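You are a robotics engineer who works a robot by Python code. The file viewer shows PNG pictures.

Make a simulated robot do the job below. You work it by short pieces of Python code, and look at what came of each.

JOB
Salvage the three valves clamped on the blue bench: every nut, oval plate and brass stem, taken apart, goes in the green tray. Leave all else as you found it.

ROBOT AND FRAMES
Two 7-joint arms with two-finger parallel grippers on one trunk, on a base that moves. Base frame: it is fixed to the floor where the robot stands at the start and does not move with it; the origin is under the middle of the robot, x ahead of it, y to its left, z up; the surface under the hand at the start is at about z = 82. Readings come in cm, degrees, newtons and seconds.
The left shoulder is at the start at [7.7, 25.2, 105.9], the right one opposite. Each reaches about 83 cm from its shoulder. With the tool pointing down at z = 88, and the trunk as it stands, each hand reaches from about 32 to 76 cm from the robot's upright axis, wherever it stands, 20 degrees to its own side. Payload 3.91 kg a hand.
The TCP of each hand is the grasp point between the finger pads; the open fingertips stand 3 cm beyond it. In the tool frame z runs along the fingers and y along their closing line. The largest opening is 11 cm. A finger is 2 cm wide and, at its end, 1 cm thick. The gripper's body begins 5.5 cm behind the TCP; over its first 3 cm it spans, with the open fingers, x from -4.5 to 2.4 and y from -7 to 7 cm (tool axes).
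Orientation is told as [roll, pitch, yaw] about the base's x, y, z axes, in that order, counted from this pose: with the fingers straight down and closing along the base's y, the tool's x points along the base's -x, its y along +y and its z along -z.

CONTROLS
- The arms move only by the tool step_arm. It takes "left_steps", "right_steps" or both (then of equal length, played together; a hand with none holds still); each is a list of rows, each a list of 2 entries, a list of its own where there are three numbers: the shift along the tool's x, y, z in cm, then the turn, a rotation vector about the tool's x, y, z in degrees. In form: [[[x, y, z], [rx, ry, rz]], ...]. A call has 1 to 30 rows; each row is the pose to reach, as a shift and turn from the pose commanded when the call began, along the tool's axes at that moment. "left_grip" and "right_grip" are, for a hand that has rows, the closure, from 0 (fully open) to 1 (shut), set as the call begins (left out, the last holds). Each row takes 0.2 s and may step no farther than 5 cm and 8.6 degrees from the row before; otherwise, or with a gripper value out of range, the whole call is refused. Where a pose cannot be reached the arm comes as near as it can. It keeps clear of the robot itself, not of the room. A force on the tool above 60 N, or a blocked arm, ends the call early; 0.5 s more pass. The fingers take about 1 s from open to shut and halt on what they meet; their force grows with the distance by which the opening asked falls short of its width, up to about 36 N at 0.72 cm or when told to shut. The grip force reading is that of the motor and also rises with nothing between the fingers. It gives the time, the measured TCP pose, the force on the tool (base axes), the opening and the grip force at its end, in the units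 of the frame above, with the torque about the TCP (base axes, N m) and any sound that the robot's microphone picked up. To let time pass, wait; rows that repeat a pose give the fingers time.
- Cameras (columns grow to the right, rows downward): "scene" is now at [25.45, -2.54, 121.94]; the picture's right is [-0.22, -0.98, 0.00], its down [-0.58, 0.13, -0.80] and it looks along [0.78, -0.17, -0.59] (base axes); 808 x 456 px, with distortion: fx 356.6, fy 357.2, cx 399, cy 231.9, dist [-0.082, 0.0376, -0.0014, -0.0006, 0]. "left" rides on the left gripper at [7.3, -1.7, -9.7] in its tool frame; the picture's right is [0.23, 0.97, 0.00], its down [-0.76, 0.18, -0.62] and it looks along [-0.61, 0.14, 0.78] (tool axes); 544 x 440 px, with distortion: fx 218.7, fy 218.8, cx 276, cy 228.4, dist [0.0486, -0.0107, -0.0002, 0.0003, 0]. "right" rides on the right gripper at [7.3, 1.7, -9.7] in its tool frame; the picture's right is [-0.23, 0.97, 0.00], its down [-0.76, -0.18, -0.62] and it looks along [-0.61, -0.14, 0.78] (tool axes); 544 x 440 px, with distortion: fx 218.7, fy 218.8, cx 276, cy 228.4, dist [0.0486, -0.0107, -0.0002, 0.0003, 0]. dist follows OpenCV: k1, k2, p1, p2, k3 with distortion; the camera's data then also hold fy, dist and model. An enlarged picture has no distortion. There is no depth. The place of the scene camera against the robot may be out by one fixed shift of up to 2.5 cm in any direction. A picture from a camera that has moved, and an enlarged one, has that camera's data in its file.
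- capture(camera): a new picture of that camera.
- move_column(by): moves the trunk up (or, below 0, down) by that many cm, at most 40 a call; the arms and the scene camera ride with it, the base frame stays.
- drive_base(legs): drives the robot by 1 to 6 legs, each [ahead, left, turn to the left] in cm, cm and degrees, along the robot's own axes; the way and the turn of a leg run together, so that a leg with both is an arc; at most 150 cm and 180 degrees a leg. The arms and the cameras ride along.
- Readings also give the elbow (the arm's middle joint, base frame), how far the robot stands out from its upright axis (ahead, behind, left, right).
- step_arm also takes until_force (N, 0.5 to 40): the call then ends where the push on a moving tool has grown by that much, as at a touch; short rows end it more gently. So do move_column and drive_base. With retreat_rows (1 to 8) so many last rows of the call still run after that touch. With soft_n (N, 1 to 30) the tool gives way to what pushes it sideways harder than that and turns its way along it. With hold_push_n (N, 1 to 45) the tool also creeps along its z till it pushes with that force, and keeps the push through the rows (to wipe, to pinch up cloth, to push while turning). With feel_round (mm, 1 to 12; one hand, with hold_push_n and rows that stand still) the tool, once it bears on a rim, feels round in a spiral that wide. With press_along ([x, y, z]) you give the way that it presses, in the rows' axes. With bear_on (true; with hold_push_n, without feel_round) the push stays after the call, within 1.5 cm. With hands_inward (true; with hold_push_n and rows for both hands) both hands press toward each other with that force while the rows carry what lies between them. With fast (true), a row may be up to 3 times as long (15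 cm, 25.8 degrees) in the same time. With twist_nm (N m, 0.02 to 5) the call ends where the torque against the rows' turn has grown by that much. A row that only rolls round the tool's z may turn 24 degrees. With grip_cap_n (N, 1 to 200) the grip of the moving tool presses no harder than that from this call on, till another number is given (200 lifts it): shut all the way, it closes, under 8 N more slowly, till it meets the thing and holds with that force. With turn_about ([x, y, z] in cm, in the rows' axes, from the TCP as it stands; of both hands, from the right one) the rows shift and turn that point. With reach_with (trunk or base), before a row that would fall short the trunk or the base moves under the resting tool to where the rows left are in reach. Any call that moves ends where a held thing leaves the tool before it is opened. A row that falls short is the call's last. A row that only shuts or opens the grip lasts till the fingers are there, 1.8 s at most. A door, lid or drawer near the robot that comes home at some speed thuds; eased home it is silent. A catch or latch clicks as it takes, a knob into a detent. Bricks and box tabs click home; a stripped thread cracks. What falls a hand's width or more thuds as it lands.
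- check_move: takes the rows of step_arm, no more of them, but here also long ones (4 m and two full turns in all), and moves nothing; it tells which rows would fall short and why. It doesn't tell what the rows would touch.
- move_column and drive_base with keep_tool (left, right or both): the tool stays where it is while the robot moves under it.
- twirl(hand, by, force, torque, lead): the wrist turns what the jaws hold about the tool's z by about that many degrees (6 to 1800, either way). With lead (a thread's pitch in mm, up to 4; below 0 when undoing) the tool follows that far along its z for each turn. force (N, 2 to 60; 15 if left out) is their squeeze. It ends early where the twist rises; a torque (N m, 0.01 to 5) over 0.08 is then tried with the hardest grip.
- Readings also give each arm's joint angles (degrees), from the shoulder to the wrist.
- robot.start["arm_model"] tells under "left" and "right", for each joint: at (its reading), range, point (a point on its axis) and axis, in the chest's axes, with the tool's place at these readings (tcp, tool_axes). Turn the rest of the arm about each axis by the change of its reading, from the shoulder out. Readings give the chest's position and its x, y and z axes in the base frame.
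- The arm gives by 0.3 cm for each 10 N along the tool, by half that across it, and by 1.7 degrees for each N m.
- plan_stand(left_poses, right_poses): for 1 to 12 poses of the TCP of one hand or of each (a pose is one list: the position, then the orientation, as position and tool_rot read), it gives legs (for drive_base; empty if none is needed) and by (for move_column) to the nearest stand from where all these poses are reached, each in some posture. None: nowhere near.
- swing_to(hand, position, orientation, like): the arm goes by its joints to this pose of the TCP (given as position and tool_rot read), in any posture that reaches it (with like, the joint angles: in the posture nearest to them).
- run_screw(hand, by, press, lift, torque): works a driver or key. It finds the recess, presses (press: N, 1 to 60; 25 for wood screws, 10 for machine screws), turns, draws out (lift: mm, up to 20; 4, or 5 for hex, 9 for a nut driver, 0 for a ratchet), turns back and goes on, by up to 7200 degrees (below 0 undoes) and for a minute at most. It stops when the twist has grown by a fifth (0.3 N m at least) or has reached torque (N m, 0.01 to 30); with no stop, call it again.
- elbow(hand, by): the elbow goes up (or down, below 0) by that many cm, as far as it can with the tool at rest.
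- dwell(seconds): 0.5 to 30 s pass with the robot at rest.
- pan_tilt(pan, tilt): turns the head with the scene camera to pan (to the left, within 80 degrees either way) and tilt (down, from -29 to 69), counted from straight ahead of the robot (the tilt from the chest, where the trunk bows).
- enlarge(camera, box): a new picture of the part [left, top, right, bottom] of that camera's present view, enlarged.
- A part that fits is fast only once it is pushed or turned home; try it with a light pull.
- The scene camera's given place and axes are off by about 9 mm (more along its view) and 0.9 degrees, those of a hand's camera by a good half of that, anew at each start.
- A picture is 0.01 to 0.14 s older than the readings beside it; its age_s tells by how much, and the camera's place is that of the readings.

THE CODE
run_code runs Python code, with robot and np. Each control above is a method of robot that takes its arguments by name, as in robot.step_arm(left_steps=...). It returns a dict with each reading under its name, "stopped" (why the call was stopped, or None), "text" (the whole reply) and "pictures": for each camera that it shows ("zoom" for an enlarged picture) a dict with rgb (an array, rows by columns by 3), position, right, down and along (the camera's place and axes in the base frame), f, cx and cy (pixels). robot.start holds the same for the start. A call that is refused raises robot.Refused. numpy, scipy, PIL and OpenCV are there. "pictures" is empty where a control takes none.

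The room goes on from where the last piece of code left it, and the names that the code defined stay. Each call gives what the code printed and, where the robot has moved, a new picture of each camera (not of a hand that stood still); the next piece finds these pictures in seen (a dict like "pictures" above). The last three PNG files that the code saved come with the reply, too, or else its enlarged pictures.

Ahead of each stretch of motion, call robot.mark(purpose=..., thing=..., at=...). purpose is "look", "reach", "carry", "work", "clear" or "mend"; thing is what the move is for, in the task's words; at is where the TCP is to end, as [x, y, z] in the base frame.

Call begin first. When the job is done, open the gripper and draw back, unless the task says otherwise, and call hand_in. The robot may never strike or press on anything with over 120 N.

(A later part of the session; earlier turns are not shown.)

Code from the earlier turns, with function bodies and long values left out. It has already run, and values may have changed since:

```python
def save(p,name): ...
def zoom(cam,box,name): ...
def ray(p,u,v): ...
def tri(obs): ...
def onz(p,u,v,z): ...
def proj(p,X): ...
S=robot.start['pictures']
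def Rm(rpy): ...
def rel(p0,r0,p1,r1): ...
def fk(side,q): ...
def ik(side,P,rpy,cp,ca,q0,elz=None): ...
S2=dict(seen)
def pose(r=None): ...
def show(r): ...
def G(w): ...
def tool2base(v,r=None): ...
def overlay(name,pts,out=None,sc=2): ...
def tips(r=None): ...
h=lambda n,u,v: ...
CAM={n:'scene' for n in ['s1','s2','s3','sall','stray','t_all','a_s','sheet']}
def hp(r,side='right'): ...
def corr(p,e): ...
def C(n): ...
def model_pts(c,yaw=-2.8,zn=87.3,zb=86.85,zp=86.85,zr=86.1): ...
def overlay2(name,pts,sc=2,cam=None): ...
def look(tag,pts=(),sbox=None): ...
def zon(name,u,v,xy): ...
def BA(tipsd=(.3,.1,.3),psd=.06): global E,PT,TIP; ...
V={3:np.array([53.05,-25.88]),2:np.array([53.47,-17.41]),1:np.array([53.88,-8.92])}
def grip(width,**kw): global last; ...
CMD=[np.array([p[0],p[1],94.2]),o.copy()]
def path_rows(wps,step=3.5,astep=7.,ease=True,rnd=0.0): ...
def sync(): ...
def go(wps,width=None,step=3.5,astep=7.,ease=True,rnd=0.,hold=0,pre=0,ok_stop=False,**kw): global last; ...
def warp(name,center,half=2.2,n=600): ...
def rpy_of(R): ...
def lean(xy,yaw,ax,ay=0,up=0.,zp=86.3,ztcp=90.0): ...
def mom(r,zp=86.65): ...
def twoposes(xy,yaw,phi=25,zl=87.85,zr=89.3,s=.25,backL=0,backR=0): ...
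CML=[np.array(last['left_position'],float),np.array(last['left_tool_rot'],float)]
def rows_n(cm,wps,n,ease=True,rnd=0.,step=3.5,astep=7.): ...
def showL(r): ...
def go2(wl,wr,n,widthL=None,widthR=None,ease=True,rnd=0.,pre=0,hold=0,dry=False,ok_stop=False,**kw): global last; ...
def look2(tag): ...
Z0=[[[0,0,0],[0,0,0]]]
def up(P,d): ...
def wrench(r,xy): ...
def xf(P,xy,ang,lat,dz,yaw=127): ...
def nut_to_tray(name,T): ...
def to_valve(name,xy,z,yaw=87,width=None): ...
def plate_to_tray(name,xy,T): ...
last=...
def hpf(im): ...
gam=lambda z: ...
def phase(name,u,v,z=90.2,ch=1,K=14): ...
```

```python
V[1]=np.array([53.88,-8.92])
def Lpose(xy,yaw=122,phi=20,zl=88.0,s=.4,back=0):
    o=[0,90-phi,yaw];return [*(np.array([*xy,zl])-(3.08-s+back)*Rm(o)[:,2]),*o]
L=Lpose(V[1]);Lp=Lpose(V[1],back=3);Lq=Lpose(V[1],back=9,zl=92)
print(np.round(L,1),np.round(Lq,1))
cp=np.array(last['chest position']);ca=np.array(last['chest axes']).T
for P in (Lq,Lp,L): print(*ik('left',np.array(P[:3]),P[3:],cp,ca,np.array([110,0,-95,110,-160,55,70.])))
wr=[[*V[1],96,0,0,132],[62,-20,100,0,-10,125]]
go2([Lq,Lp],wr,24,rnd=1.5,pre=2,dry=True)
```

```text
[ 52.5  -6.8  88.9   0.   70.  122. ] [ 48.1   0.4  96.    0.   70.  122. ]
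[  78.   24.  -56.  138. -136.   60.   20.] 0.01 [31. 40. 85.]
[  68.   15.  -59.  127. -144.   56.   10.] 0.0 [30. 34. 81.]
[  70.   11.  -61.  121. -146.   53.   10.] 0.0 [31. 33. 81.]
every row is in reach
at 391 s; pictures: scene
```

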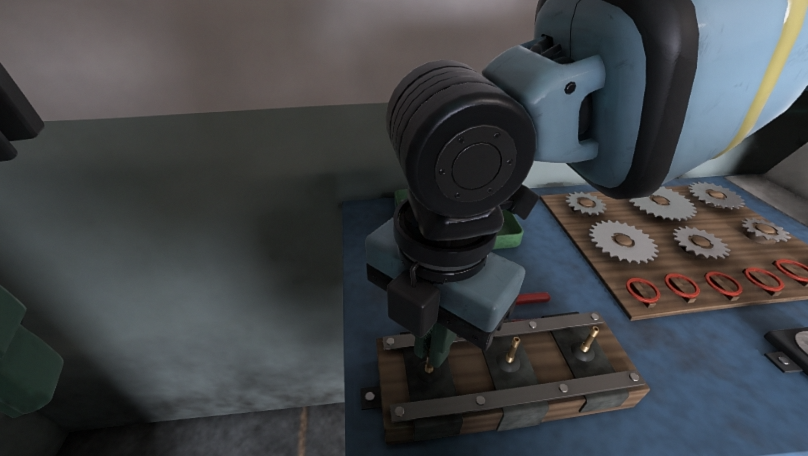

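```python
A_,B_=corr(S['left'],E['left']),corr(S2['left'],E['left'])
print(tri([(A_,360,135),(B_,343,135)]),tri([(A_,430,3),(B_,428,22)]))
print(onz(A_,360,135,0),onz(B_,343,135,0),onz(B_,428,22,0),onz(A_,430,3,0))
```

```text
(array([50.32, 48.68, 11.53]), [0.53, 0.53]) (array([ 5.8 , 52.89,  8.08]), [0.06, 0.06])
[52.75 52.88  0.  ] [51.55 53.65  0.  ] [ 3.52 56.23  0.  ] [ 4.19 56.39  0.  ]
at 391 s; pictures: none, as the robot has not moved
```

```python
L=Lpose(V[1],yaw=130);Lp=Lpose(V[1],yaw=130,zl=92.2);Lq=Lpose(V[1],yaw=128,zl=97)
wr=[[*V[1],96,0,0,132],[60,-17,99,0,-15,130],[62,-20,99,0,-20,130]]
go2([Lq,Lp,L],wr,26,rnd=1.,dry=True)
robot.mark(purpose='clear',thing='brass stem of the left valve',at=[62,-20,99])
go([[CMD[0][0],CMD[0][1],92.7,0,0,132]],width=1.7,ease=False,hold=1)
robot.mark(purpose='reach',thing='brass stem of the left valve',at=list(map(float,L[:3])))
go2([Lq,Lp],wr,24,rnd=1.)
def lookL(tag):
    zoom('left',[225,140,335,230],tag+'_l');CAM[tag+'_l']='left'
    p=robot.capture(camera='right')['pictures']['right'];tip=np.array(last['left_position'])+3*Rm(last['left_tool_rot'])[:,2];u,v=proj(corr(p,E['right']),tip)
    if 40<u<500 and 30<v<410: zoom('right',[int(u-40),int(v-32),int(u+40),int(v+32)],tag+'_r');CAM[tag+'_r']='right'
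    p=robot.capture(camera='scene')['pictures']['scene'];u,v=proj(corr(p,E['scene']),tip)
    zoom('scene',[int(u-55),int(v-31),int(u+55),int(v+31)],tag+'_s');CAM[tag+'_s']='scene'
lookL('am')
```

```text
every row is in reach
{'time_s': 392.0, 'position': [53.89, -8.96, 92.32], 'tool_rot': [0.1, -0.4, 131.8], 'contact_force': [0.4, -0.8, -0.7], 'wrist_torque': [-0.01, -0.03, 0.0], 'width': 1.7, 'grasp_force': 0.1, 'joint angles': [-26.3, 138.5, 64.1, 125.6, 107.5, -73.7, -40.9]} STOP: None {"right joints allow a turn about the tool's z of": [220.0, -130.0], 'stops so far': '1, the hardest at 95 N'}
{'time_s': 397.3, 'position': [62.01, -19.97, 98.63], 'tool_rot': [0.3, -20.3, 129.9], 'contact_force': [-0.2, 0.5, -0.6], 'wrist_torque': [-0.02, 0.01, 0.05], 'width': 1.7, 'grasp_force': 0.1, 'joint angles': [-25.9, 117.8, 67.4, 105.5, 125.0, -86.7, -74.8]} STOP: None {"left joints allow a turn about the tool's z of": [240.0, -160.0], "right joints allow a turn about the tool's z of": [270.0, -100.0], 'stops so far': '1, the hardest at 95 N'}
  L {'position': [52.14, -6.94, 93.1], 'tool_rot': [0.3, 70.3, 130.5], 'contact_force': [-0.3, -0.9, -0.1], 'wrist_torque': [-0.01, 0.02, 0.0], 'width': 1.8, 'grasp_force': 0.0, 'joint angles': [102.6, 15.9, -86.2, 125.8, -161.8, 51.7, 59.6], 'elbow': [39.38, 37.14, 95.18]}
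at 397 s; pictures: scene, right, left, am_l.png, am_r.png, am_s.png
```

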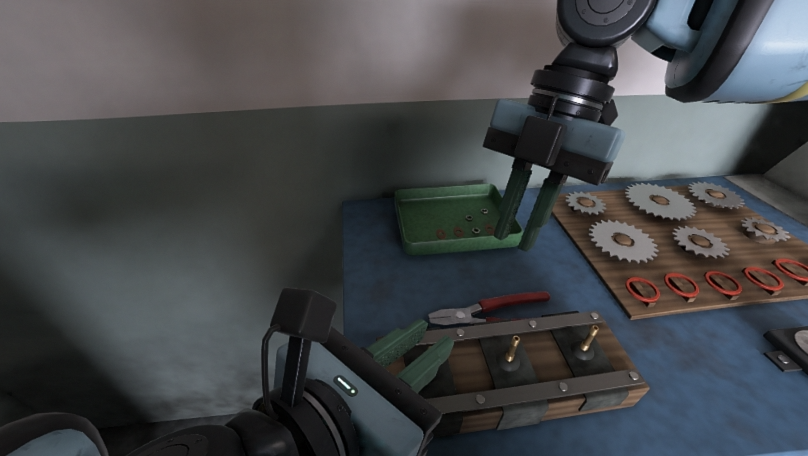

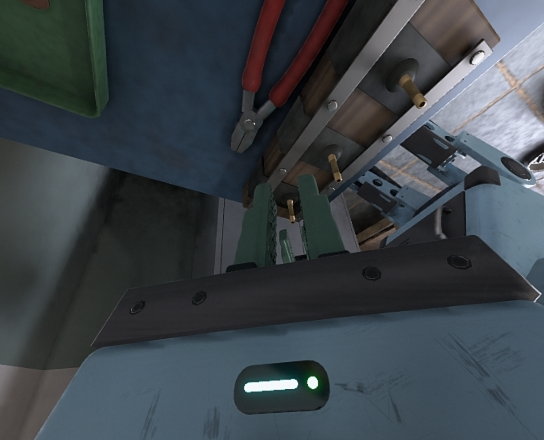

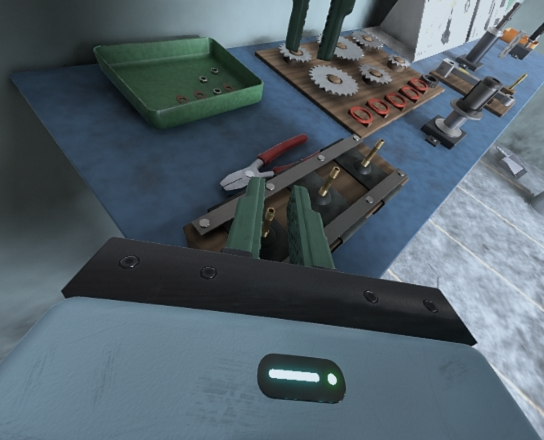

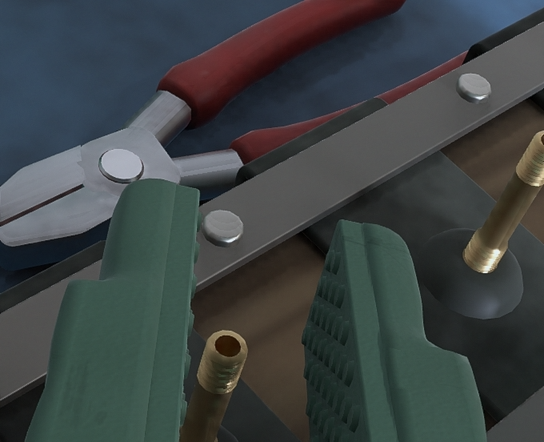

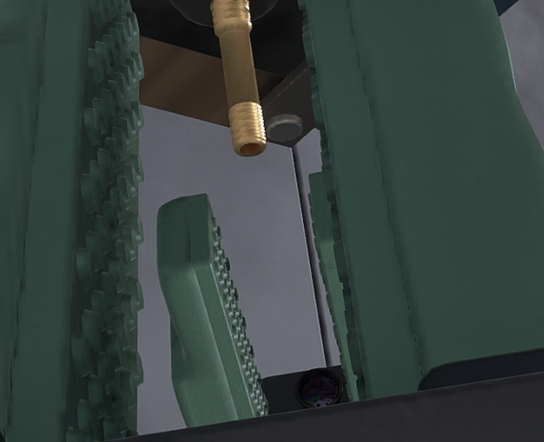

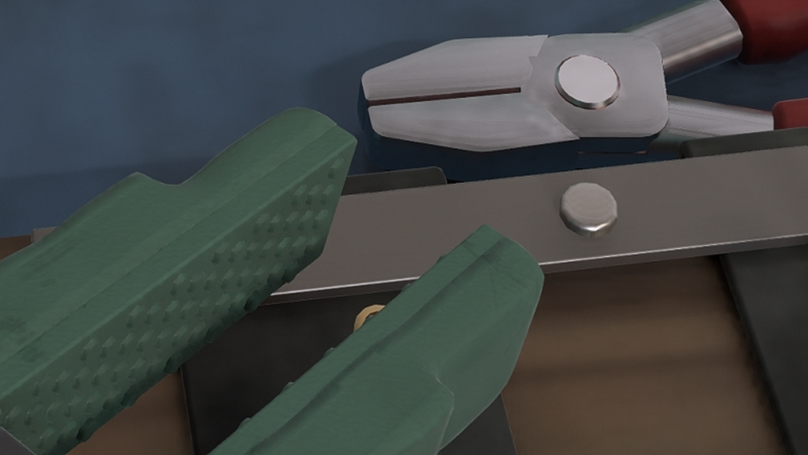

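```python
print(onz(C('am_l'),228,345,90.2))
go2([L],None,8,until_force=5)
def gripL(width,**kw):
    global last
    last=robot.step_arm(left_steps=[[[0,0,0],[0,0,0]]],left_grip=G(width),**kw);showL(last);return last
gripL(0)
def edge(r,xy):
    R=Rm(r['left_tool_rot']);c=np.array(r['left_position'])+R@[.95,0,3.1];f=R[:,2].copy();hz=f[:2]/np.linalg.norm(f[:2]);past=(c[:2]-xy)@hz
    return round(past,2),round(c[2]-past*f[2]/np.linalg.norm(f[:2]),2)
print(edge(last,V[1]))
robot.mark(purpose='work',thing='brass stem of the left valve',at=list(map(float,up(L,2.5)[:3])))
import io,contextlib
def quiet(f,*a,**k):
    with contextlib.redirect_stdout(io.StringIO()): return f(*a,**k)
for d,n in ((1.1,4),(1.45,3),(1.8,3),(2.1,3)):
    r=quiet(go2,[up(L,d)],None,n,ease=False,ok_stop=True);print(d,r['left_contact_force'],r['left_width'],r['left_position'],edge(r,V[1]),r['stopped'])
    if r['stopped'] or r['left_contact_force'][2]>-8 or edge(r,V[1])[1]>89.9: break
lookL('an')
```

```text
[53.95 -8.8  90.2 ]
{'time_s': 399.6, 'position': [62.02, -19.96, 98.63], 'tool_rot': [0.3, -20.3, 129.9], 'contact_force': [-0.1, -0.7, -0.7], 'wrist_torque': [0.0, -0.02, 0.0], 'width': 1.7, 'grasp_force': 0.0, 'joint angles': [-26.0, 117.9, 67.4, 105.5, 124.9, -86.7, -74.8]} STOP: None {"left joints allow a turn about the tool's z of": [220.0, -130.0], 'stops so far': '1, the hardest at 95 N'}
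  L {'position': [52.17, -7.02, 88.83], 'tool_rot': [0.2, 70.1, 130.3], 'contact_force': [-0.8, -0.1, 1.6], 'wrist_torque': [0.03, -0.01, -0.01], 'width': 1.8, 'grasp_force': 0.0, 'joint angles': [86.4, 15.5, -79.4, 123.4, -164.0, 51.1, 44.8], 'elbow': [35.41, 35.86, 87.31]}
  L {'position': [52.15, -7.01, 88.83], 'tool_rot': [0.2, 70.1, 130.3], 'contact_force': [-0.4, -0.9, 0.3], 'wrist_torque': [-0.01, 0.0, 0.0], 'width': 0.6, 'grasp_force': 36.1, 'joint angles': [86.4, 15.6, -79.4, 123.4, -164.0, 51.0, 44.8], 'elbow': [35.79, 36.0, 87.16]}
(np.float64(0.66), np.float64(88.91))
1.1 [-2.7, -2.0, -25.8] 0.6 [52.27, -7.01, 88.86] (np.float64(0.73), np.float64(88.89)) None
1.45 [-3.4, -0.8, -30.9] 0.6 [52.28, -7.01, 88.89] (np.float64(0.74), np.float64(88.9)) None
1.8 [-3.8, -1.3, -35.8] 0.61 [52.26, -6.96, 89.0] (np.float64(0.68), np.float64(88.96)) None
2.1 [-3.7, 0.2, -36.6] 0.6 [52.3, -7.04, 89.3] (np.float64(0.77), np.float64(89.29)) None
at 403 s; pictures: scene, left, an_l.png, an_r.png, an_s.png
```

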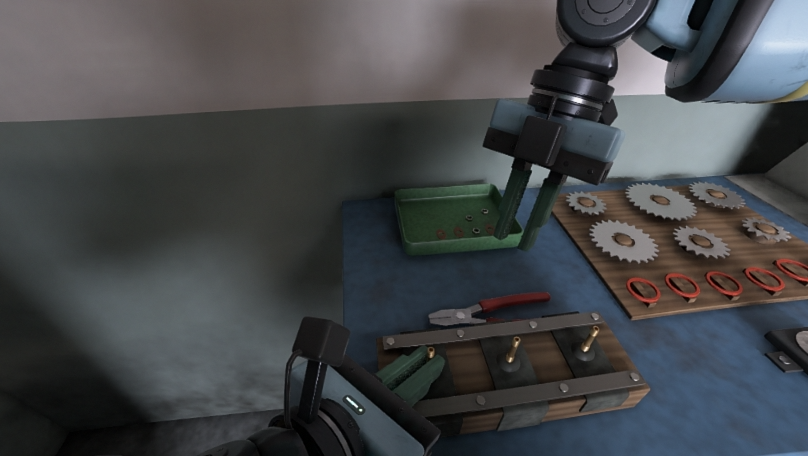

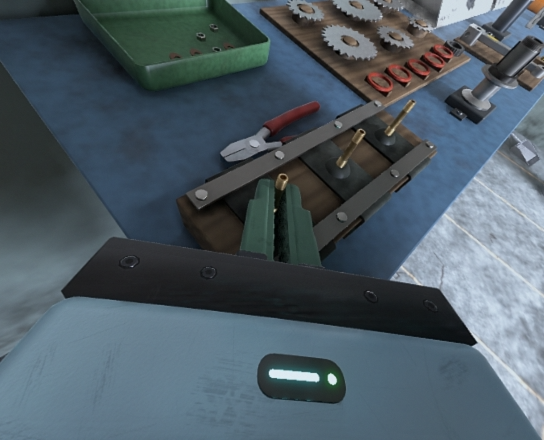

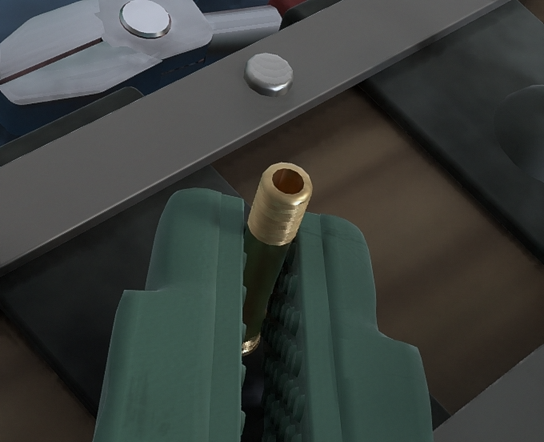

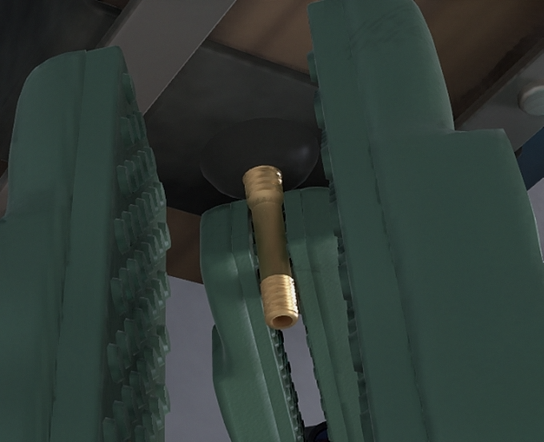

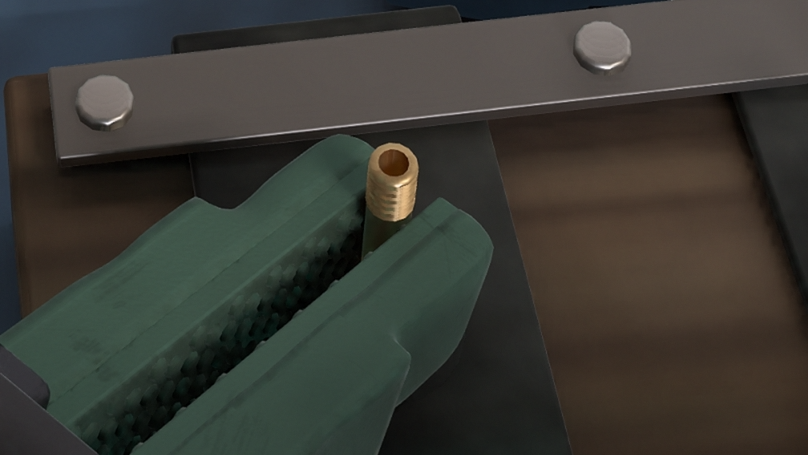

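```python
for d,n in ((2.35,3),(2.6,3)):
    r=quiet(go2,[up(L,d)],None,n,ease=False,ok_stop=True);print(d,r['left_contact_force'],r['left_width'],r['left_position'],edge(r,V[1]),r['stopped'])
    if r['stopped'] or r['left_contact_force'][2]>-8 or edge(r,V[1])[1]>89.75: break
lookL('ao')
```

```text
2.35 [-4.1, -0.7, -34.6] 0.5 [52.37, -7.01, 89.7] (np.float64(0.79), np.float64(89.71)) None
2.6 [-3.3, -0.3, -37.4] 0.5 [52.42, -7.01, 89.89] (np.float64(0.82), np.float64(89.91)) None
at 405 s; pictures: scene, left, ao_l.png, ao_r.png, ao_s.png
```

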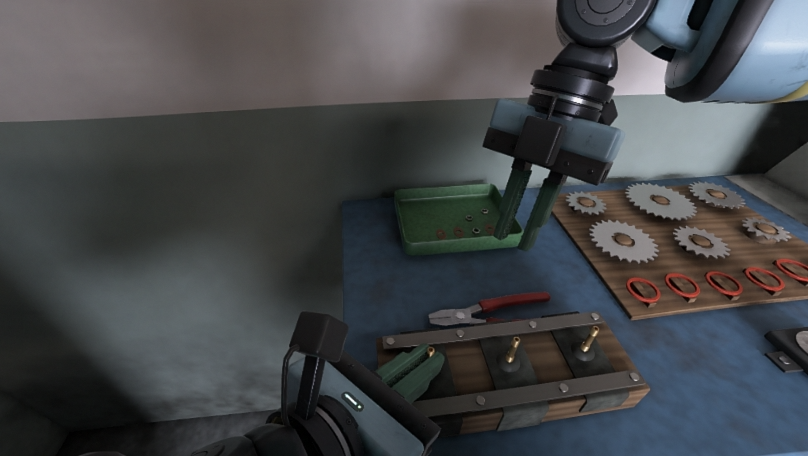

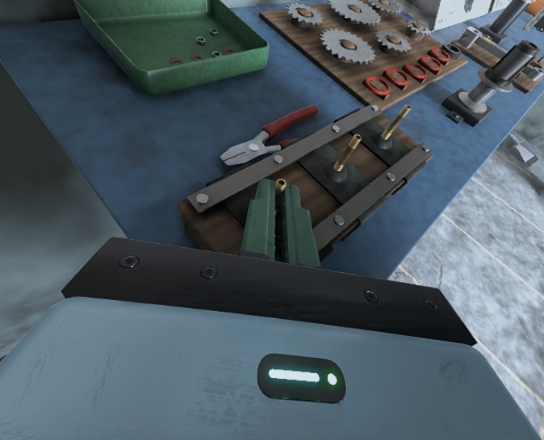

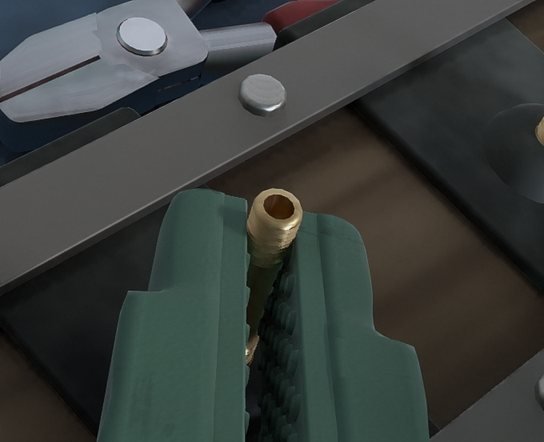

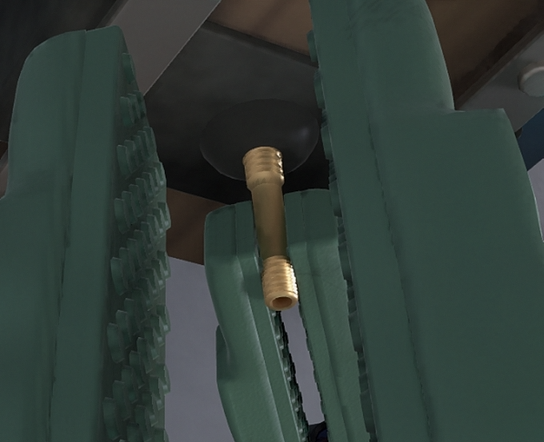

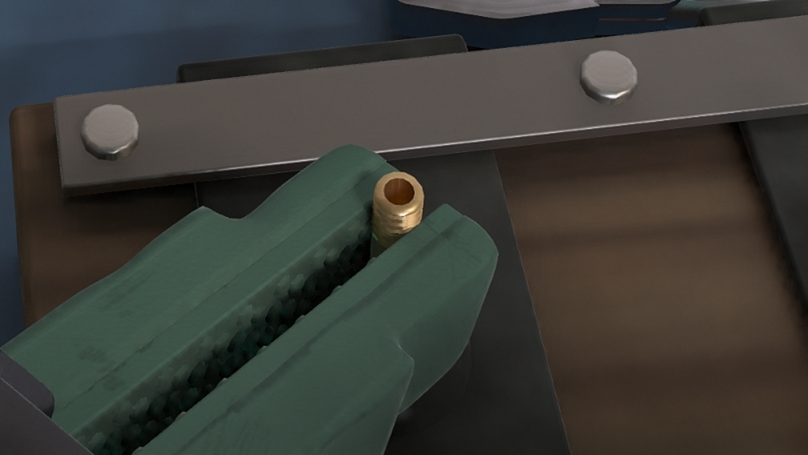

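```python
V[1]=np.array([53.9,-8.9])
_,R=twoposes(V[1],130,zr=89.3);_,Rp=twoposes(V[1],130,zr=89.3,backR=3.5)
robot.mark(purpose='reach',thing='brass stem of the left valve',at=list(map(float,R[:3])))
quiet(go2,[up(L,1.1)],None,2,ease=False,widthL=1.6,hold=1)
go2([L],[Rp],9)
print(edge(last,V[1]),Rp)
```

```text
{'time_s': 408.4, 'position': [55.71, -10.92, 94.92], 'tool_rot': [0.2, -25.2, 130.1], 'contact_force': [0.0, 0.4, -0.9], 'wrist_torque': [0.0, 0.0, 0.04], 'width': 1.7, 'grasp_force': 0.1, 'joint angles': [-31.0, 124.3, 68.0, 117.4, 125.7, -71.0, -62.1]} STOP: None {"left joints allow a turn about the tool's z of": [220.0, -130.0], "right joints allow a turn about the tool's z of": [260.0, -110.0], 'stops so far': '1, the hardest at 95 N'}
  L {'position': [52.12, -7.09, 88.91], 'tool_rot': [0.2, 70.1, 130.3], 'contact_force': [0.1, -0.1, 1.1], 'wrist_torque': [-0.03, 0.02, 0.01], 'width': 1.56, 'grasp_force': 0.0, 'joint angles': [86.1, 15.4, -79.2, 123.4, -164.0, 51.4, 44.5], 'elbow': [35.52, 35.69, 87.22]}
(np.float64(0.71), np.float64(89.0)) [np.float64(55.68748188736413), np.float64(-11.030237960963285), np.float64(95.26350523870116), 0, -25, 130]
at 408 s; pictures: scene, right, left
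```

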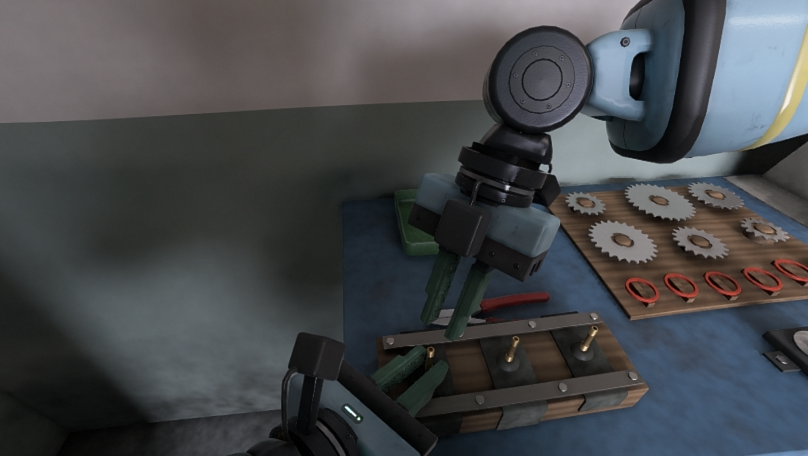

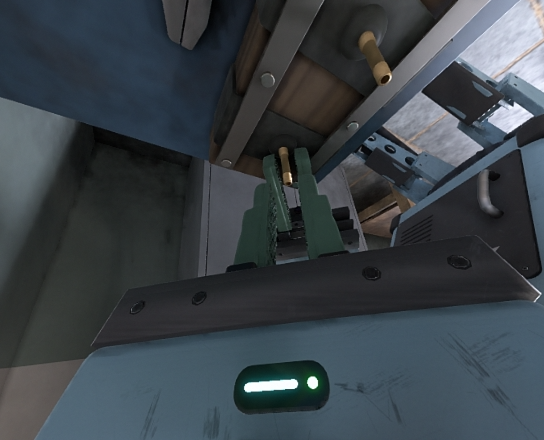

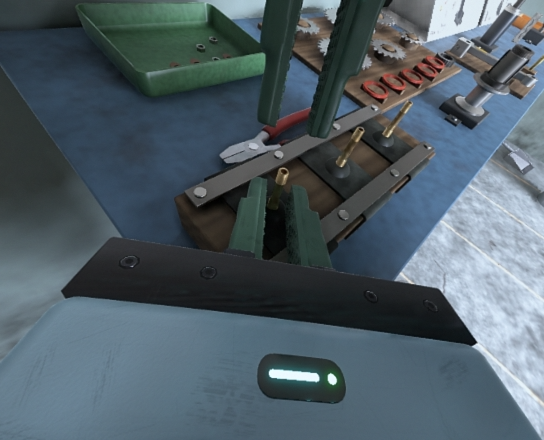

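```python
CMD[0]=CMD[0]+[0,0,-.33]
_,R=twoposes(V[1],130,zr=89.38)
go2(None,[R],8,until_force=4)
last=robot.step_arm(left_steps=Z0,right_steps=Z0,left_grip=1,right_grip=1);show(last);showL(last)
robot.mark(purpose='work',thing='brass stem of the left valve',at=list(map(float,up(R,2)[:3])))
for dl,dr,n in ((1.5,.8,6),(1.9,1.05,3)):
    r=go2([up(L,dl)],[up(R,dr)],n,ease=False,hold=2,ok_stop=True);w=wrench(r,V[1]);print(edge(r,V[1]))
    if r['stopped'] or w[2]>-25: break
look2('ap')
```

```text
{'time_s': 410.3, 'position': [54.77, -9.79, 92.09], 'tool_rot': [0.2, -25.2, 130.2], 'contact_force': [0.5, -0.2, 0.1], 'wrist_torque': [-0.02, 0.03, 0.01], 'width': 1.7, 'grasp_force': 0.0, 'joint angles': [-33.3, 125.8, 66.2, 119.8, 122.6, -66.1, -60.2]} STOP: None {"right joints allow a turn about the tool's z of": [260.0, -120.0], 'stops so far': '1, the hardest at 95 N'}
  L {'position': [52.13, -7.09, 88.93], 'tool_rot': [0.2, 70.2, 130.3], 'contact_force': [0.4, -0.2, 0.9], 'wrist_torque': [0.02, -0.01, -0.01], 'width': 1.56, 'grasp_force': 0.1, 'joint angles': [86.1, 15.4, -79.2, 123.4, -163.9, 51.4, 44.5], 'elbow': [35.68, 35.92, 87.13]}
{'time_s': 410.9, 'position': [54.75, -9.82, 92.09], 'tool_rot': [0.3, -25.2, 130.2], 'contact_force': [-1.5, -1.0, 0.1], 'wrist_torque': [0.01, 0.03, 0.0], 'width': 0.44, 'grasp_force': 36.1, 'joint angles': [-33.3, 125.8, 66.2, 119.8, 122.7, -66.2, -60.2]} STOP: None {'left_mean force': [0.4, 0.54, 0.18], 'right_mean force': [-0.57, -0.16, 0.08], "left joints allow a turn about the tool's z of": [220.0, -130.0], "right joints allow a turn about the tool's z of": [260.0, -120.0], 'stops so far': '1, the hardest at 95 N'}
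  L {'position': [52.17, -7.06, 88.94], 'tool_rot': [0.0, 70.0, 130.2], 'contact_force': [1.1, 0.7, 0.7], 'wrist_torque': [-0.02, -0.02, -0.03], 'width': 0.58, 'grasp_force': 35.8, 'joint angles': [86.1, 15.4, -79.2, 123.4, -164.0, 51.4, 44.5], 'elbow': [35.68, 35.92, 87.13]}
{'time_s': 412.6, 'position': [54.77, -9.82, 92.1], 'tool_rot': [0.5, -25.0, 130.0], 'contact_force': [-2.8, -0.1, -17.6], 'wrist_torque': [-0.12, -0.09, 0.01], 'width': 0.45, 'grasp_force': 35.8, 'joint angles': [-32.9, 126.0, 66.1, 120.0, 122.7, -66.4, -59.7]} STOP: None {'left_mean force': [-2.96, -0.53, -36.59], 'right_mean force': [-2.71, 0.58, -18.42], "left joints allow a turn about the tool's z of": [220.0, -130.0], "right joints allow a turn about the tool's z of": [260.0, -120.0], 'stops so far': '1, the hardest at 95 N'}
  L {'position': [52.38, -7.07, 89.1], 'tool_rot': [1.0, 67.4, 131.1], 'contact_force': [-3.1, 0.4, -35.7], 'wrist_torque': [0.69, 0.62, -0.08], 'width': 0.58, 'grasp_force': 35.9, 'joint angles': [87.9, 14.7, -79.0, 123.6, -160.4, 54.1, 44.1], 'elbow': [36.03, 35.85, 88.08]}
   wrench L [-2.960e+00 -5.300e-01 -3.659e+01  3.000e-02 -1.000e-02 -2.000e-02] R [-2.710e+00  5.800e-01 -1.842e+01  2.000e-02 -8.000e-02 -1.000e-02] sum [-5.670e+00  5.000e-02 -5.501e+01  5.000e-02 -8.000e-02 -3.000e-02]
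(np.float64(0.85), np.float64(89.14))
{'time_s': 413.7, 'position': [54.73, -9.85, 93.84], 'tool_rot': [-0.1, -25.4, 130.1], 'contact_force': [-2.6, -1.1, 10.8], 'wrist_torque': [0.02, 0.18, 0.01], 'width': 0.45, 'grasp_force': 36.0, 'joint angles': [-31.7, 125.8, 67.2, 119.3, 124.6, -67.7, -60.1]} STOP: None {'left_mean force': [2.33, 1.5, -11.68], 'right_mean force': [-2.49, -1.51, 11.4], "left joints allow a turn about the tool's z of": [230.0, -130.0], "right joints allow a turn about the tool's z of": [260.0, -120.0], 'heard': 'pop', 'stops so far': '1, the hardest at 95 N'}
  L {'position': [52.43, -6.98, 90.68], 'tool_rot': [-0.3, 69.8, 130.0], 'contact_force': [4.0, 0.9, -12.7], 'wrist_torque': [0.32, 0.21, 0.07], 'width': 0.56, 'grasp_force': 35.9, 'joint angles': [88.2, 14.7, -77.7, 124.3, -161.1, 53.9, 44.3], 'elbow': [36.21, 36.07, 88.29]}
   wrench L [  2.33   1.5  -11.68   0.04   0.13   0.  ] R [-2.49 -1.51 11.4   0.02 -0.09 -0.03] sum [-0.16 -0.01 -0.28  0.06  0.04 -0.02]
(np.float64(0.82), np.float64(90.8))
at 414 s; pictures: scene, right, left, ap_r.png, ap_l.png
```

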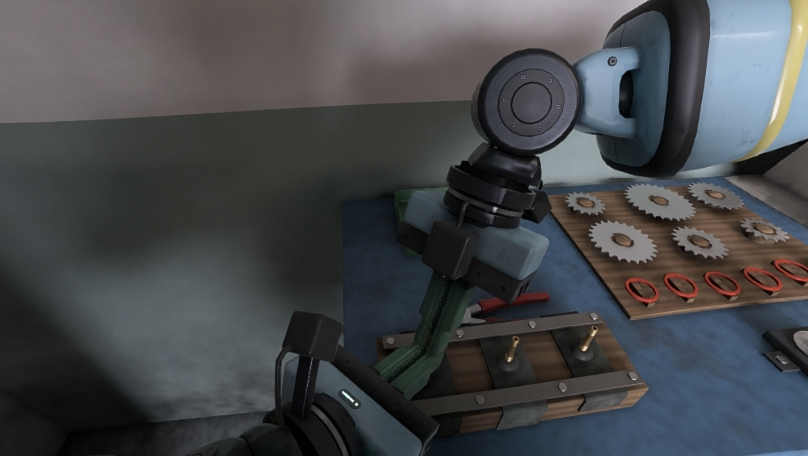

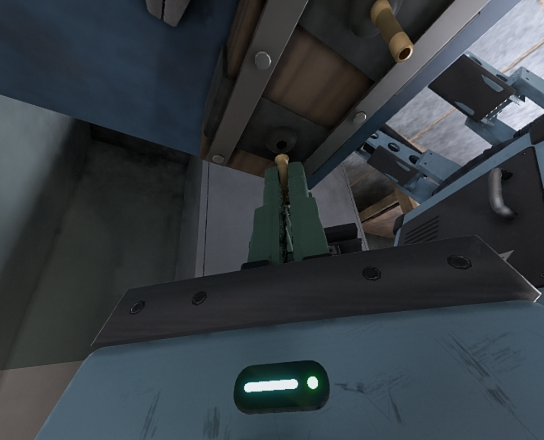

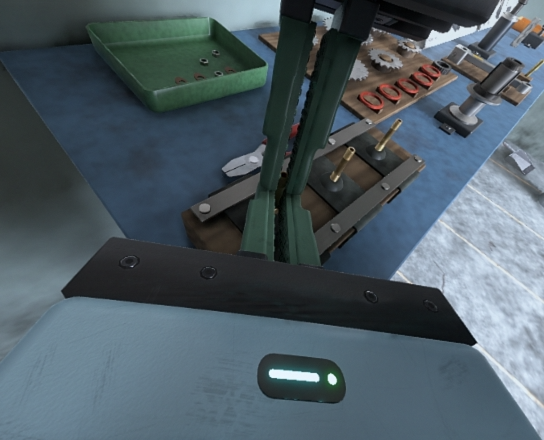

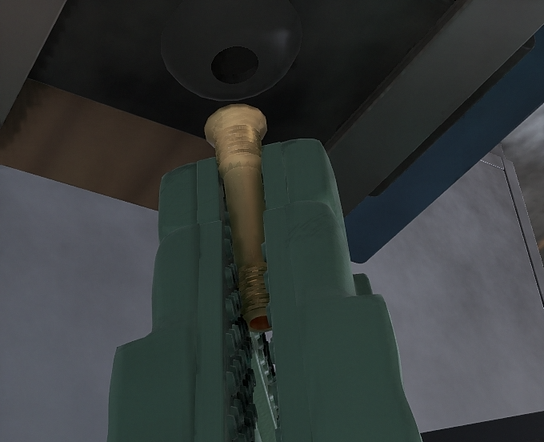

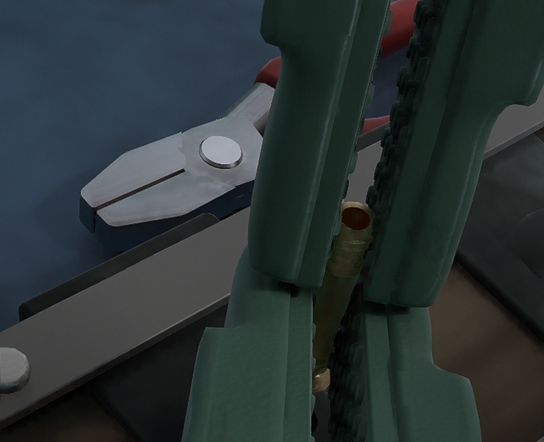

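```python
robot.mark(purpose='carry',thing='brass stem of the left valve',at=[80,-13.8,85.8])
go2([up(L,1.8)],[up(R,2.0)],2,ease=False)
go2([up(L,1.7)],[up(R,2.15)],1,ease=False,widthL=1.8,hold=2)
def lay(tip,yaw=180,pitch=50,z=83.95):
    o=[0,pitch,yaw];return [*(np.array([*tip,z])-3.08*Rm(o)[:,2]),*o]
L2=Lpose(V[2],yaw=130,phi=23,zl=87.95)
for yaw in (170,180,190):
    T=lay([82.3,-14],yaw)
    go2([up(L,2),up(L,4.5),up(L2,4.5)],[up(R,5.5),[66,-12,98,0,10,150],up(T,5),T],24,rnd=1,dry=True)
look2('aq')
```

```text
{'time_s': 414.5, 'position': [54.55, -9.78, 94.2], 'tool_rot': [0.2, -25.1, 130.1], 'contact_force': [-2.5, -1.2, -0.5], 'wrist_torque': [-0.14, 0.0, 0.04], 'width': 0.45, 'grasp_force': 36.1, 'joint angles': [-30.9, 126.0, 67.3, 119.3, 125.0, -68.4, -59.7]} STOP: None {"left joints allow a turn about the tool's z of": [230.0, -130.0], "right joints allow a turn about the tool's z of": [260.0, -120.0], 'stops so far': '1, the hardest at 95 N'}
  L {'position': [52.28, -7.0, 91.18], 'tool_rot': [-0.4, 70.5, 129.9], 'contact_force': [2.6, 1.5, 0.7], 'wrist_torque': [0.06, 0.09, 0.06], 'width': 0.56, 'grasp_force': 36.7, 'joint angles': [88.1, 14.6, -77.4, 124.6, -161.6, 53.6, 44.4], 'elbow': [36.27, 35.66, 88.23]}
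{'time_s': 415.2, 'position': [54.67, -9.73, 94.28], 'tool_rot': [0.2, -25.3, 130.1], 'contact_force': [-0.4, -0.3, 0.0], 'wrist_torque': [0.01, -0.03, -0.01], 'width': 0.45, 'grasp_force': 36.1, 'joint angles': [-30.9, 125.8, 67.4, 119.2, 125.2, -68.5, -59.9]} STOP: None {'left_mean force': [-0.11, -0.18, 0.32], 'right_mean force': [0.23, -0.05, -0.16], "left joints allow a turn about the tool's z of": [220.0, -130.0], "right joints allow a turn about the tool's z of": [260.0, -120.0], 'stops so far': '1, the hardest at 95 N'}
  L {'position': [52.09, -7.05, 90.63], 'tool_rot': [0.5, 70.3, 130.7], 'contact_force': [-0.4, 0.2, -0.1], 'wrist_torque': [0.0, -0.02, 0.0], 'width': 1.76, 'grasp_force': 0.1, 'joint angles': [87.5, 14.8, -77.7, 124.5, -161.9, 53.3, 44.4], 'elbow': [36.44, 35.94, 88.08]}
every row is in reach
every row is in reach
every row is in reach
at 415 s; pictures: scene, right, left, aq_r.png, aq_l.png
```

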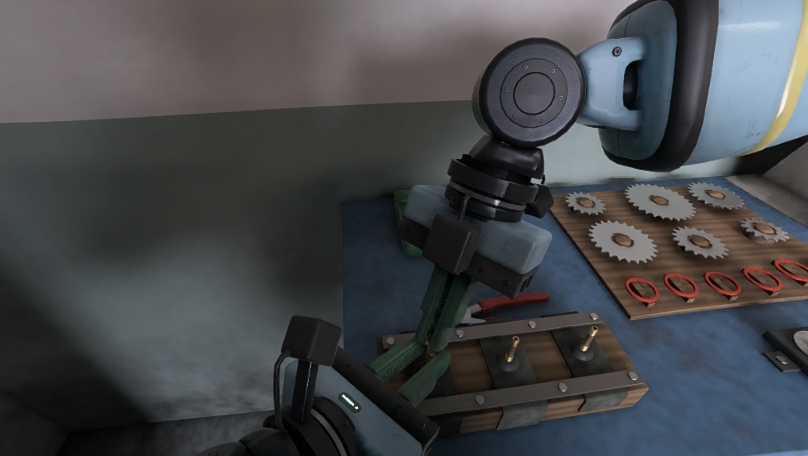

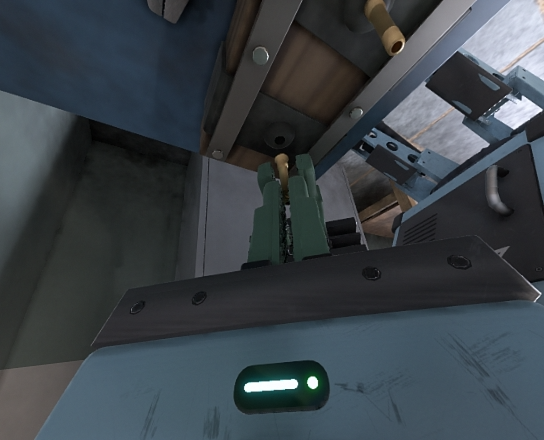

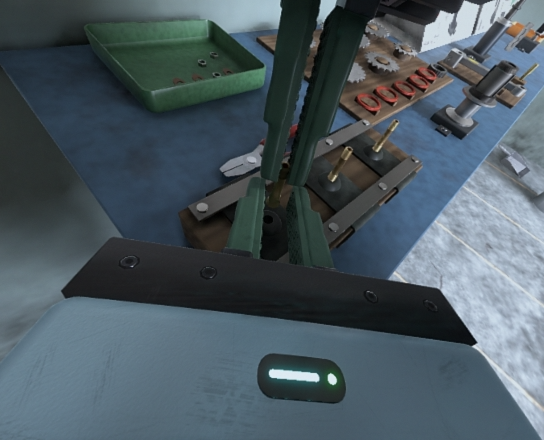

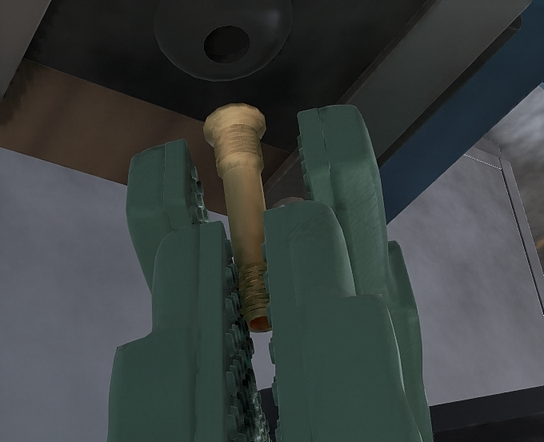

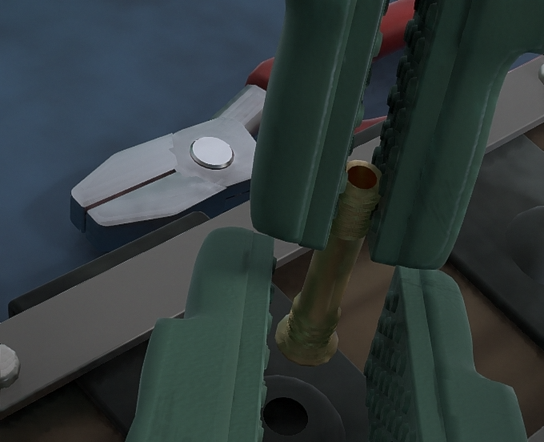

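```python
def stem_to_tray(name,R,tip,yaw=175):
    T=lay(tip,yaw)
    robot.mark(purpose='carry',thing=name,at=list(map(float,T[:3])))
    a=up(R,6);a[0]+=.6;a[1]-=.7
    go2(None,[a,[67,(R[1]+tip[1])/2,98,0,10,152],up(T,5),up(T,.8)],21,rnd=.8)
    assert last['right_width']>.3
    go2(None,[up(T,-.25)],5,ease=False,until_force=2,ok_stop=True)
    return T
T=stem_to_tray('brass stem of the left valve',R,[82.3,-14.8])
look('ar')
```

```text
{'time_s': 419.7, 'position': [79.78, -14.46, 86.46], 'tool_rot': [-0.2, 49.4, 174.9], 'contact_force': [-0.3, 0.0, 0.0], 'wrist_torque': [-0.03, 0.03, 0.0], 'width': 0.45, 'grasp_force': 36.2, 'joint angles': [-38.4, 139.3, 50.9, 104.7, 42.1, -62.0, -74.8]} STOP: None {"right joints allow a turn about the tool's z of": [260.0, -100.0], 'stops so far': '1, the hardest at 95 N'}
  L {'position': [52.23, -6.98, 90.49], 'tool_rot': [0.7, 70.3, 130.8], 'contact_force': [-0.8, 1.0, 0.4], 'wrist_torque': [0.05, 0.0, -0.01], 'width': 1.76, 'grasp_force': 0.1, 'joint angles': [87.6, 14.8, -77.7, 124.5, -161.7, 53.4, 44.4], 'elbow': [36.13, 35.76, 87.71]}
{'time_s': 421.1, 'position': [79.8, -14.51, 85.45], 'tool_rot': [-0.2, 49.4, 174.9], 'contact_force': [1.0, 0.3, -0.7], 'wrist_torque': [0.01, -0.02, -0.01], 'width': 0.45, 'grasp_force': 36.2, 'joint angles': [-39.5, 139.6, 50.4, 104.3, 40.9, -61.7, -73.8]} STOP: None {"right joints allow a turn about the tool's z of": [260.0, -100.0], 'stops so far': '1, the hardest at 95 N'}
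  L {'position': [52.23, -6.99, 90.52], 'tool_rot': [0.7, 70.3, 130.8], 'contact_force': [-0.1, -0.3, -1.1], 'wrist_torque': [0.01, 0.0, -0.01], 'width': 1.76, 'grasp_force': 0.0, 'joint angles': [87.6, 14.8, -77.7, 124.5, -161.7, 53.4, 44.4], 'elbow': [36.13, 35.76, 87.71]}
at 421 s; pictures: scene, right, ar_r.png, ar_s.png
```

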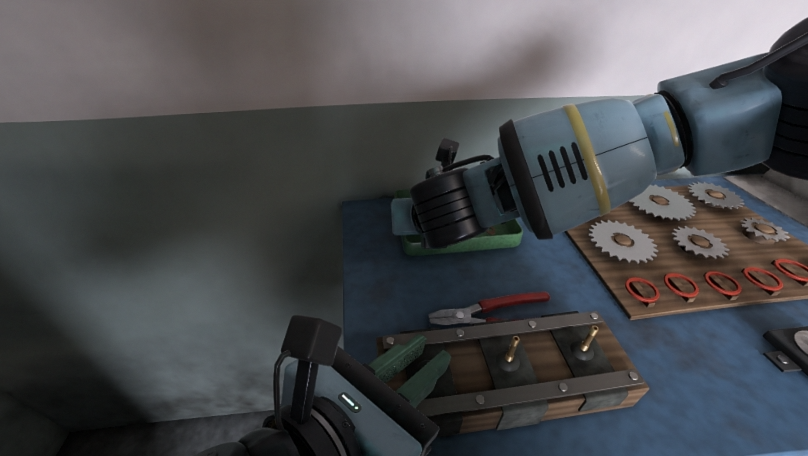

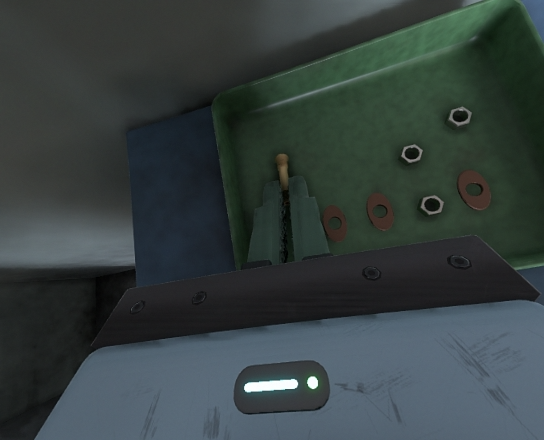

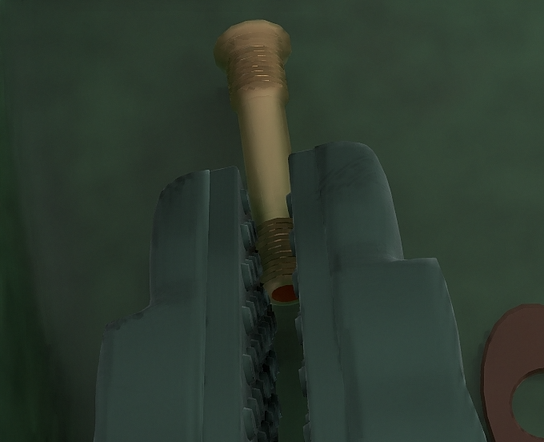

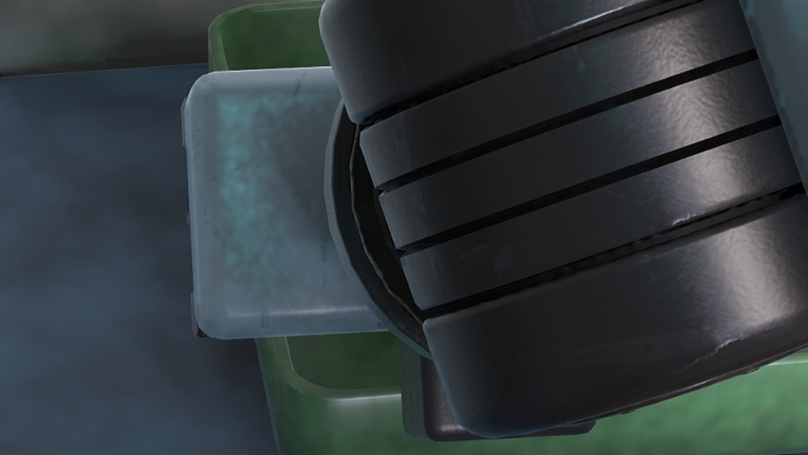

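```python
def approach(k,name,T,Lfrom):
    Lk=Lpose(V[k],yaw=130,phi=23,zl=87.95);_,Rk=twoposes(V[k],130,zr=89.35);_,Rp=twoposes(V[k],130,zr=89.35,backR=7.5)
    robot.mark(purpose='reach',thing=name,at=list(map(float,Rk[:3])))
    go2([up(Lfrom,4.6),up(Lk,4.6),up(Lk,2.2)],[up(T,5.5),[68,(T[1]+Rp[1])/2,98,0,10,152],Rp],21,rnd=.5)
    return Lk,Rk
robot.mark(purpose='clear',thing='brass stem of the left valve',at=list(map(float,T[:3])))
grip(1.7)
V[2]=np.array([53.49,-17.40])
Lold=L
L,R=approach(2,'brass stem of the middle valve',T,Lold)
print(CMD,CML,edge(last,V[2]))
look2('as')
```

```text
{'time_s': 421.7, 'position': [79.78, -14.51, 85.42], 'tool_rot': [-0.2, 49.8, 175.0], 'contact_force': [0.0, 0.3, 0.2], 'wrist_torque': [0.01, -0.01, -0.01], 'width': 1.64, 'grasp_force': 0.0, 'joint angles': [-39.6, 139.6, 50.4, 104.6, 40.2, -61.9, -73.2]} STOP: None {'left_mean force': [-0.06, 0.33, -0.01], 'right_mean force': [0.18, 0.28, -0.31], "right joints allow a turn about the tool's z of": [260.0, -100.0], 'stops so far': '1, the hardest at 95 N'}
{'time_s': 426.4, 'position': [56.31, -20.81, 98.94], 'tool_rot': [0.2, -25.2, 129.9], 'contact_force': [0.2, 1.4, 0.0], 'wrist_torque': [0.0, 0.03, 0.03], 'width': 1.64, 'grasp_force': 0.0, 'joint angles': [-20.2, 110.2, 63.8, 116.2, 129.0, -85.1, -71.6]} STOP: None {"left joints allow a turn about the tool's z of": [240.0, -140.0], "right joints allow a turn about the tool's z of": [280.0, -100.0], 'stops so far': '1, the hardest at 95 N'}
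  L {'position': [51.78, -15.6, 91.04], 'tool_rot': [-0.1, 67.3, 130.1], 'contact_force': [-0.1, 0.1, -0.5], 'wrist_torque': [-0.01, 0.0, 0.01], 'width': 1.76, 'grasp_force': 0.1, 'joint angles': [89.7, -1.0, -80.6, 114.6, -163.7, 60.7, 47.1], 'elbow': [39.28, 27.14, 88.7]}
[array([ 56.36409702, -20.82521544,  98.93873639]), array([  0., -25., 130.])] [array([ 51.90427317, -15.51020436,  91.19715942]), array([  0.,  67., 130.])] (np.float64(0.75), np.float64(91.03))
at 426 s; pictures: scene, right, left, as_r.png, as_l.png
```

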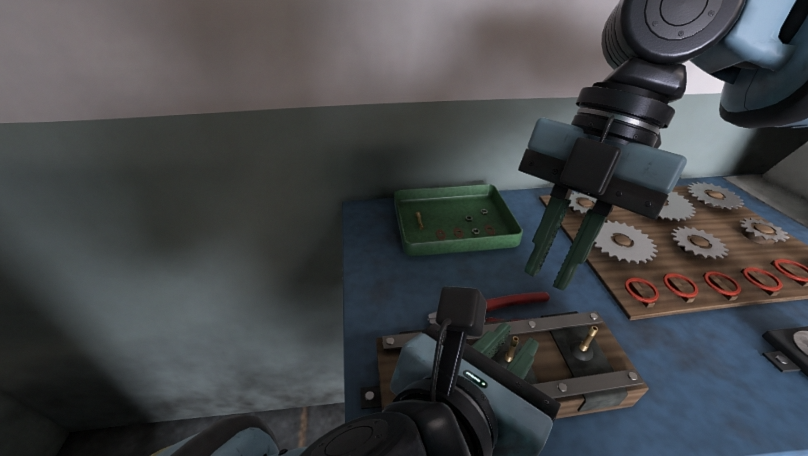

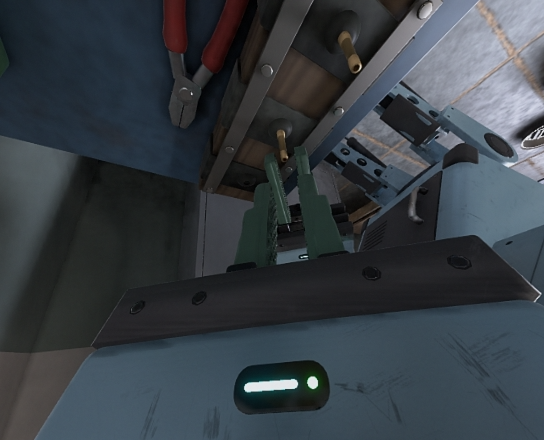

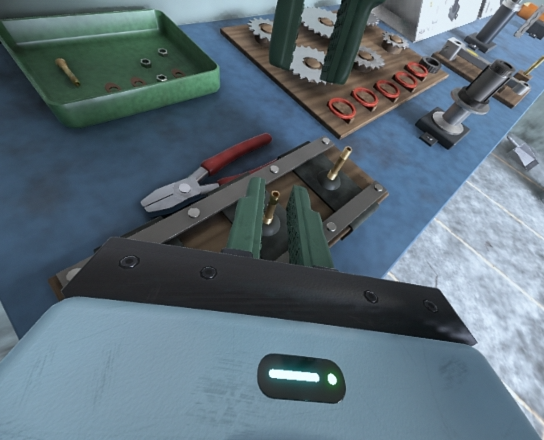

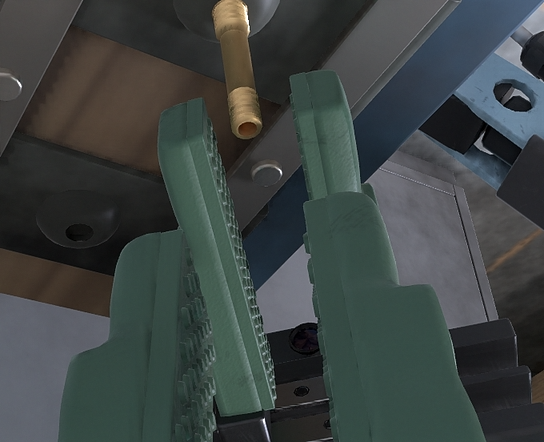

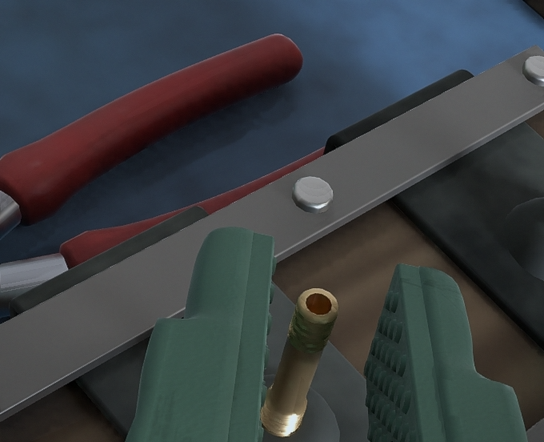

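```python
CML[0]=CML[0]+[-.08,-.06,-.08]
def seat_and_pull(k,name,L,R):
    global last
    go2([L],[R],16,until_force=4)
    last=robot.step_arm(left_steps=Z0,right_steps=Z0,left_grip=1,right_grip=1);show(last);showL(last);print(edge(last,V[k]))
    assert last['left_width']>.35 and last['right_width']>.35
    robot.mark(purpose='work',thing=name,at=list(map(float,up(R,2)[:3])))
    r=go2([up(L,1.6)],[up(R,1.05)],7,ease=False,hold=2,ok_stop=True);w=wrench(r,V[k]);print(edge(r,V[k]));return w
w=seat_and_pull(2,'brass stem of the middle valve',L,R)
look2('at')
```

```text
Traceback (most recent call last):
  File "code74", line 10, in <module>
    w=seat_and_pull(2,'brass stem of the middle valve',L,R)
  File "code74", line 5, in seat_and_pull
    go2([L],[R],16,until_force=4)
    ~~~^^^^^^^^^^^^^^^^^^^^^^^^^^
  File "code35", line 25, in go2
    if 'every row is in reach' not in t: raise Exception(t)
                                         ^^^^^^^^^^^^^^^^^^
Exception: left hand would fall short: row 13, 14, 15, 16 (row 13: joint 5 at its end (1 is at the shoulder); short by 0.3 cm and 0.0 degrees; another posture of the arm reaches the last pose; with reach_with the robot looks for a place from which the rows are in reach)
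at 426 s; pictures: scene
```

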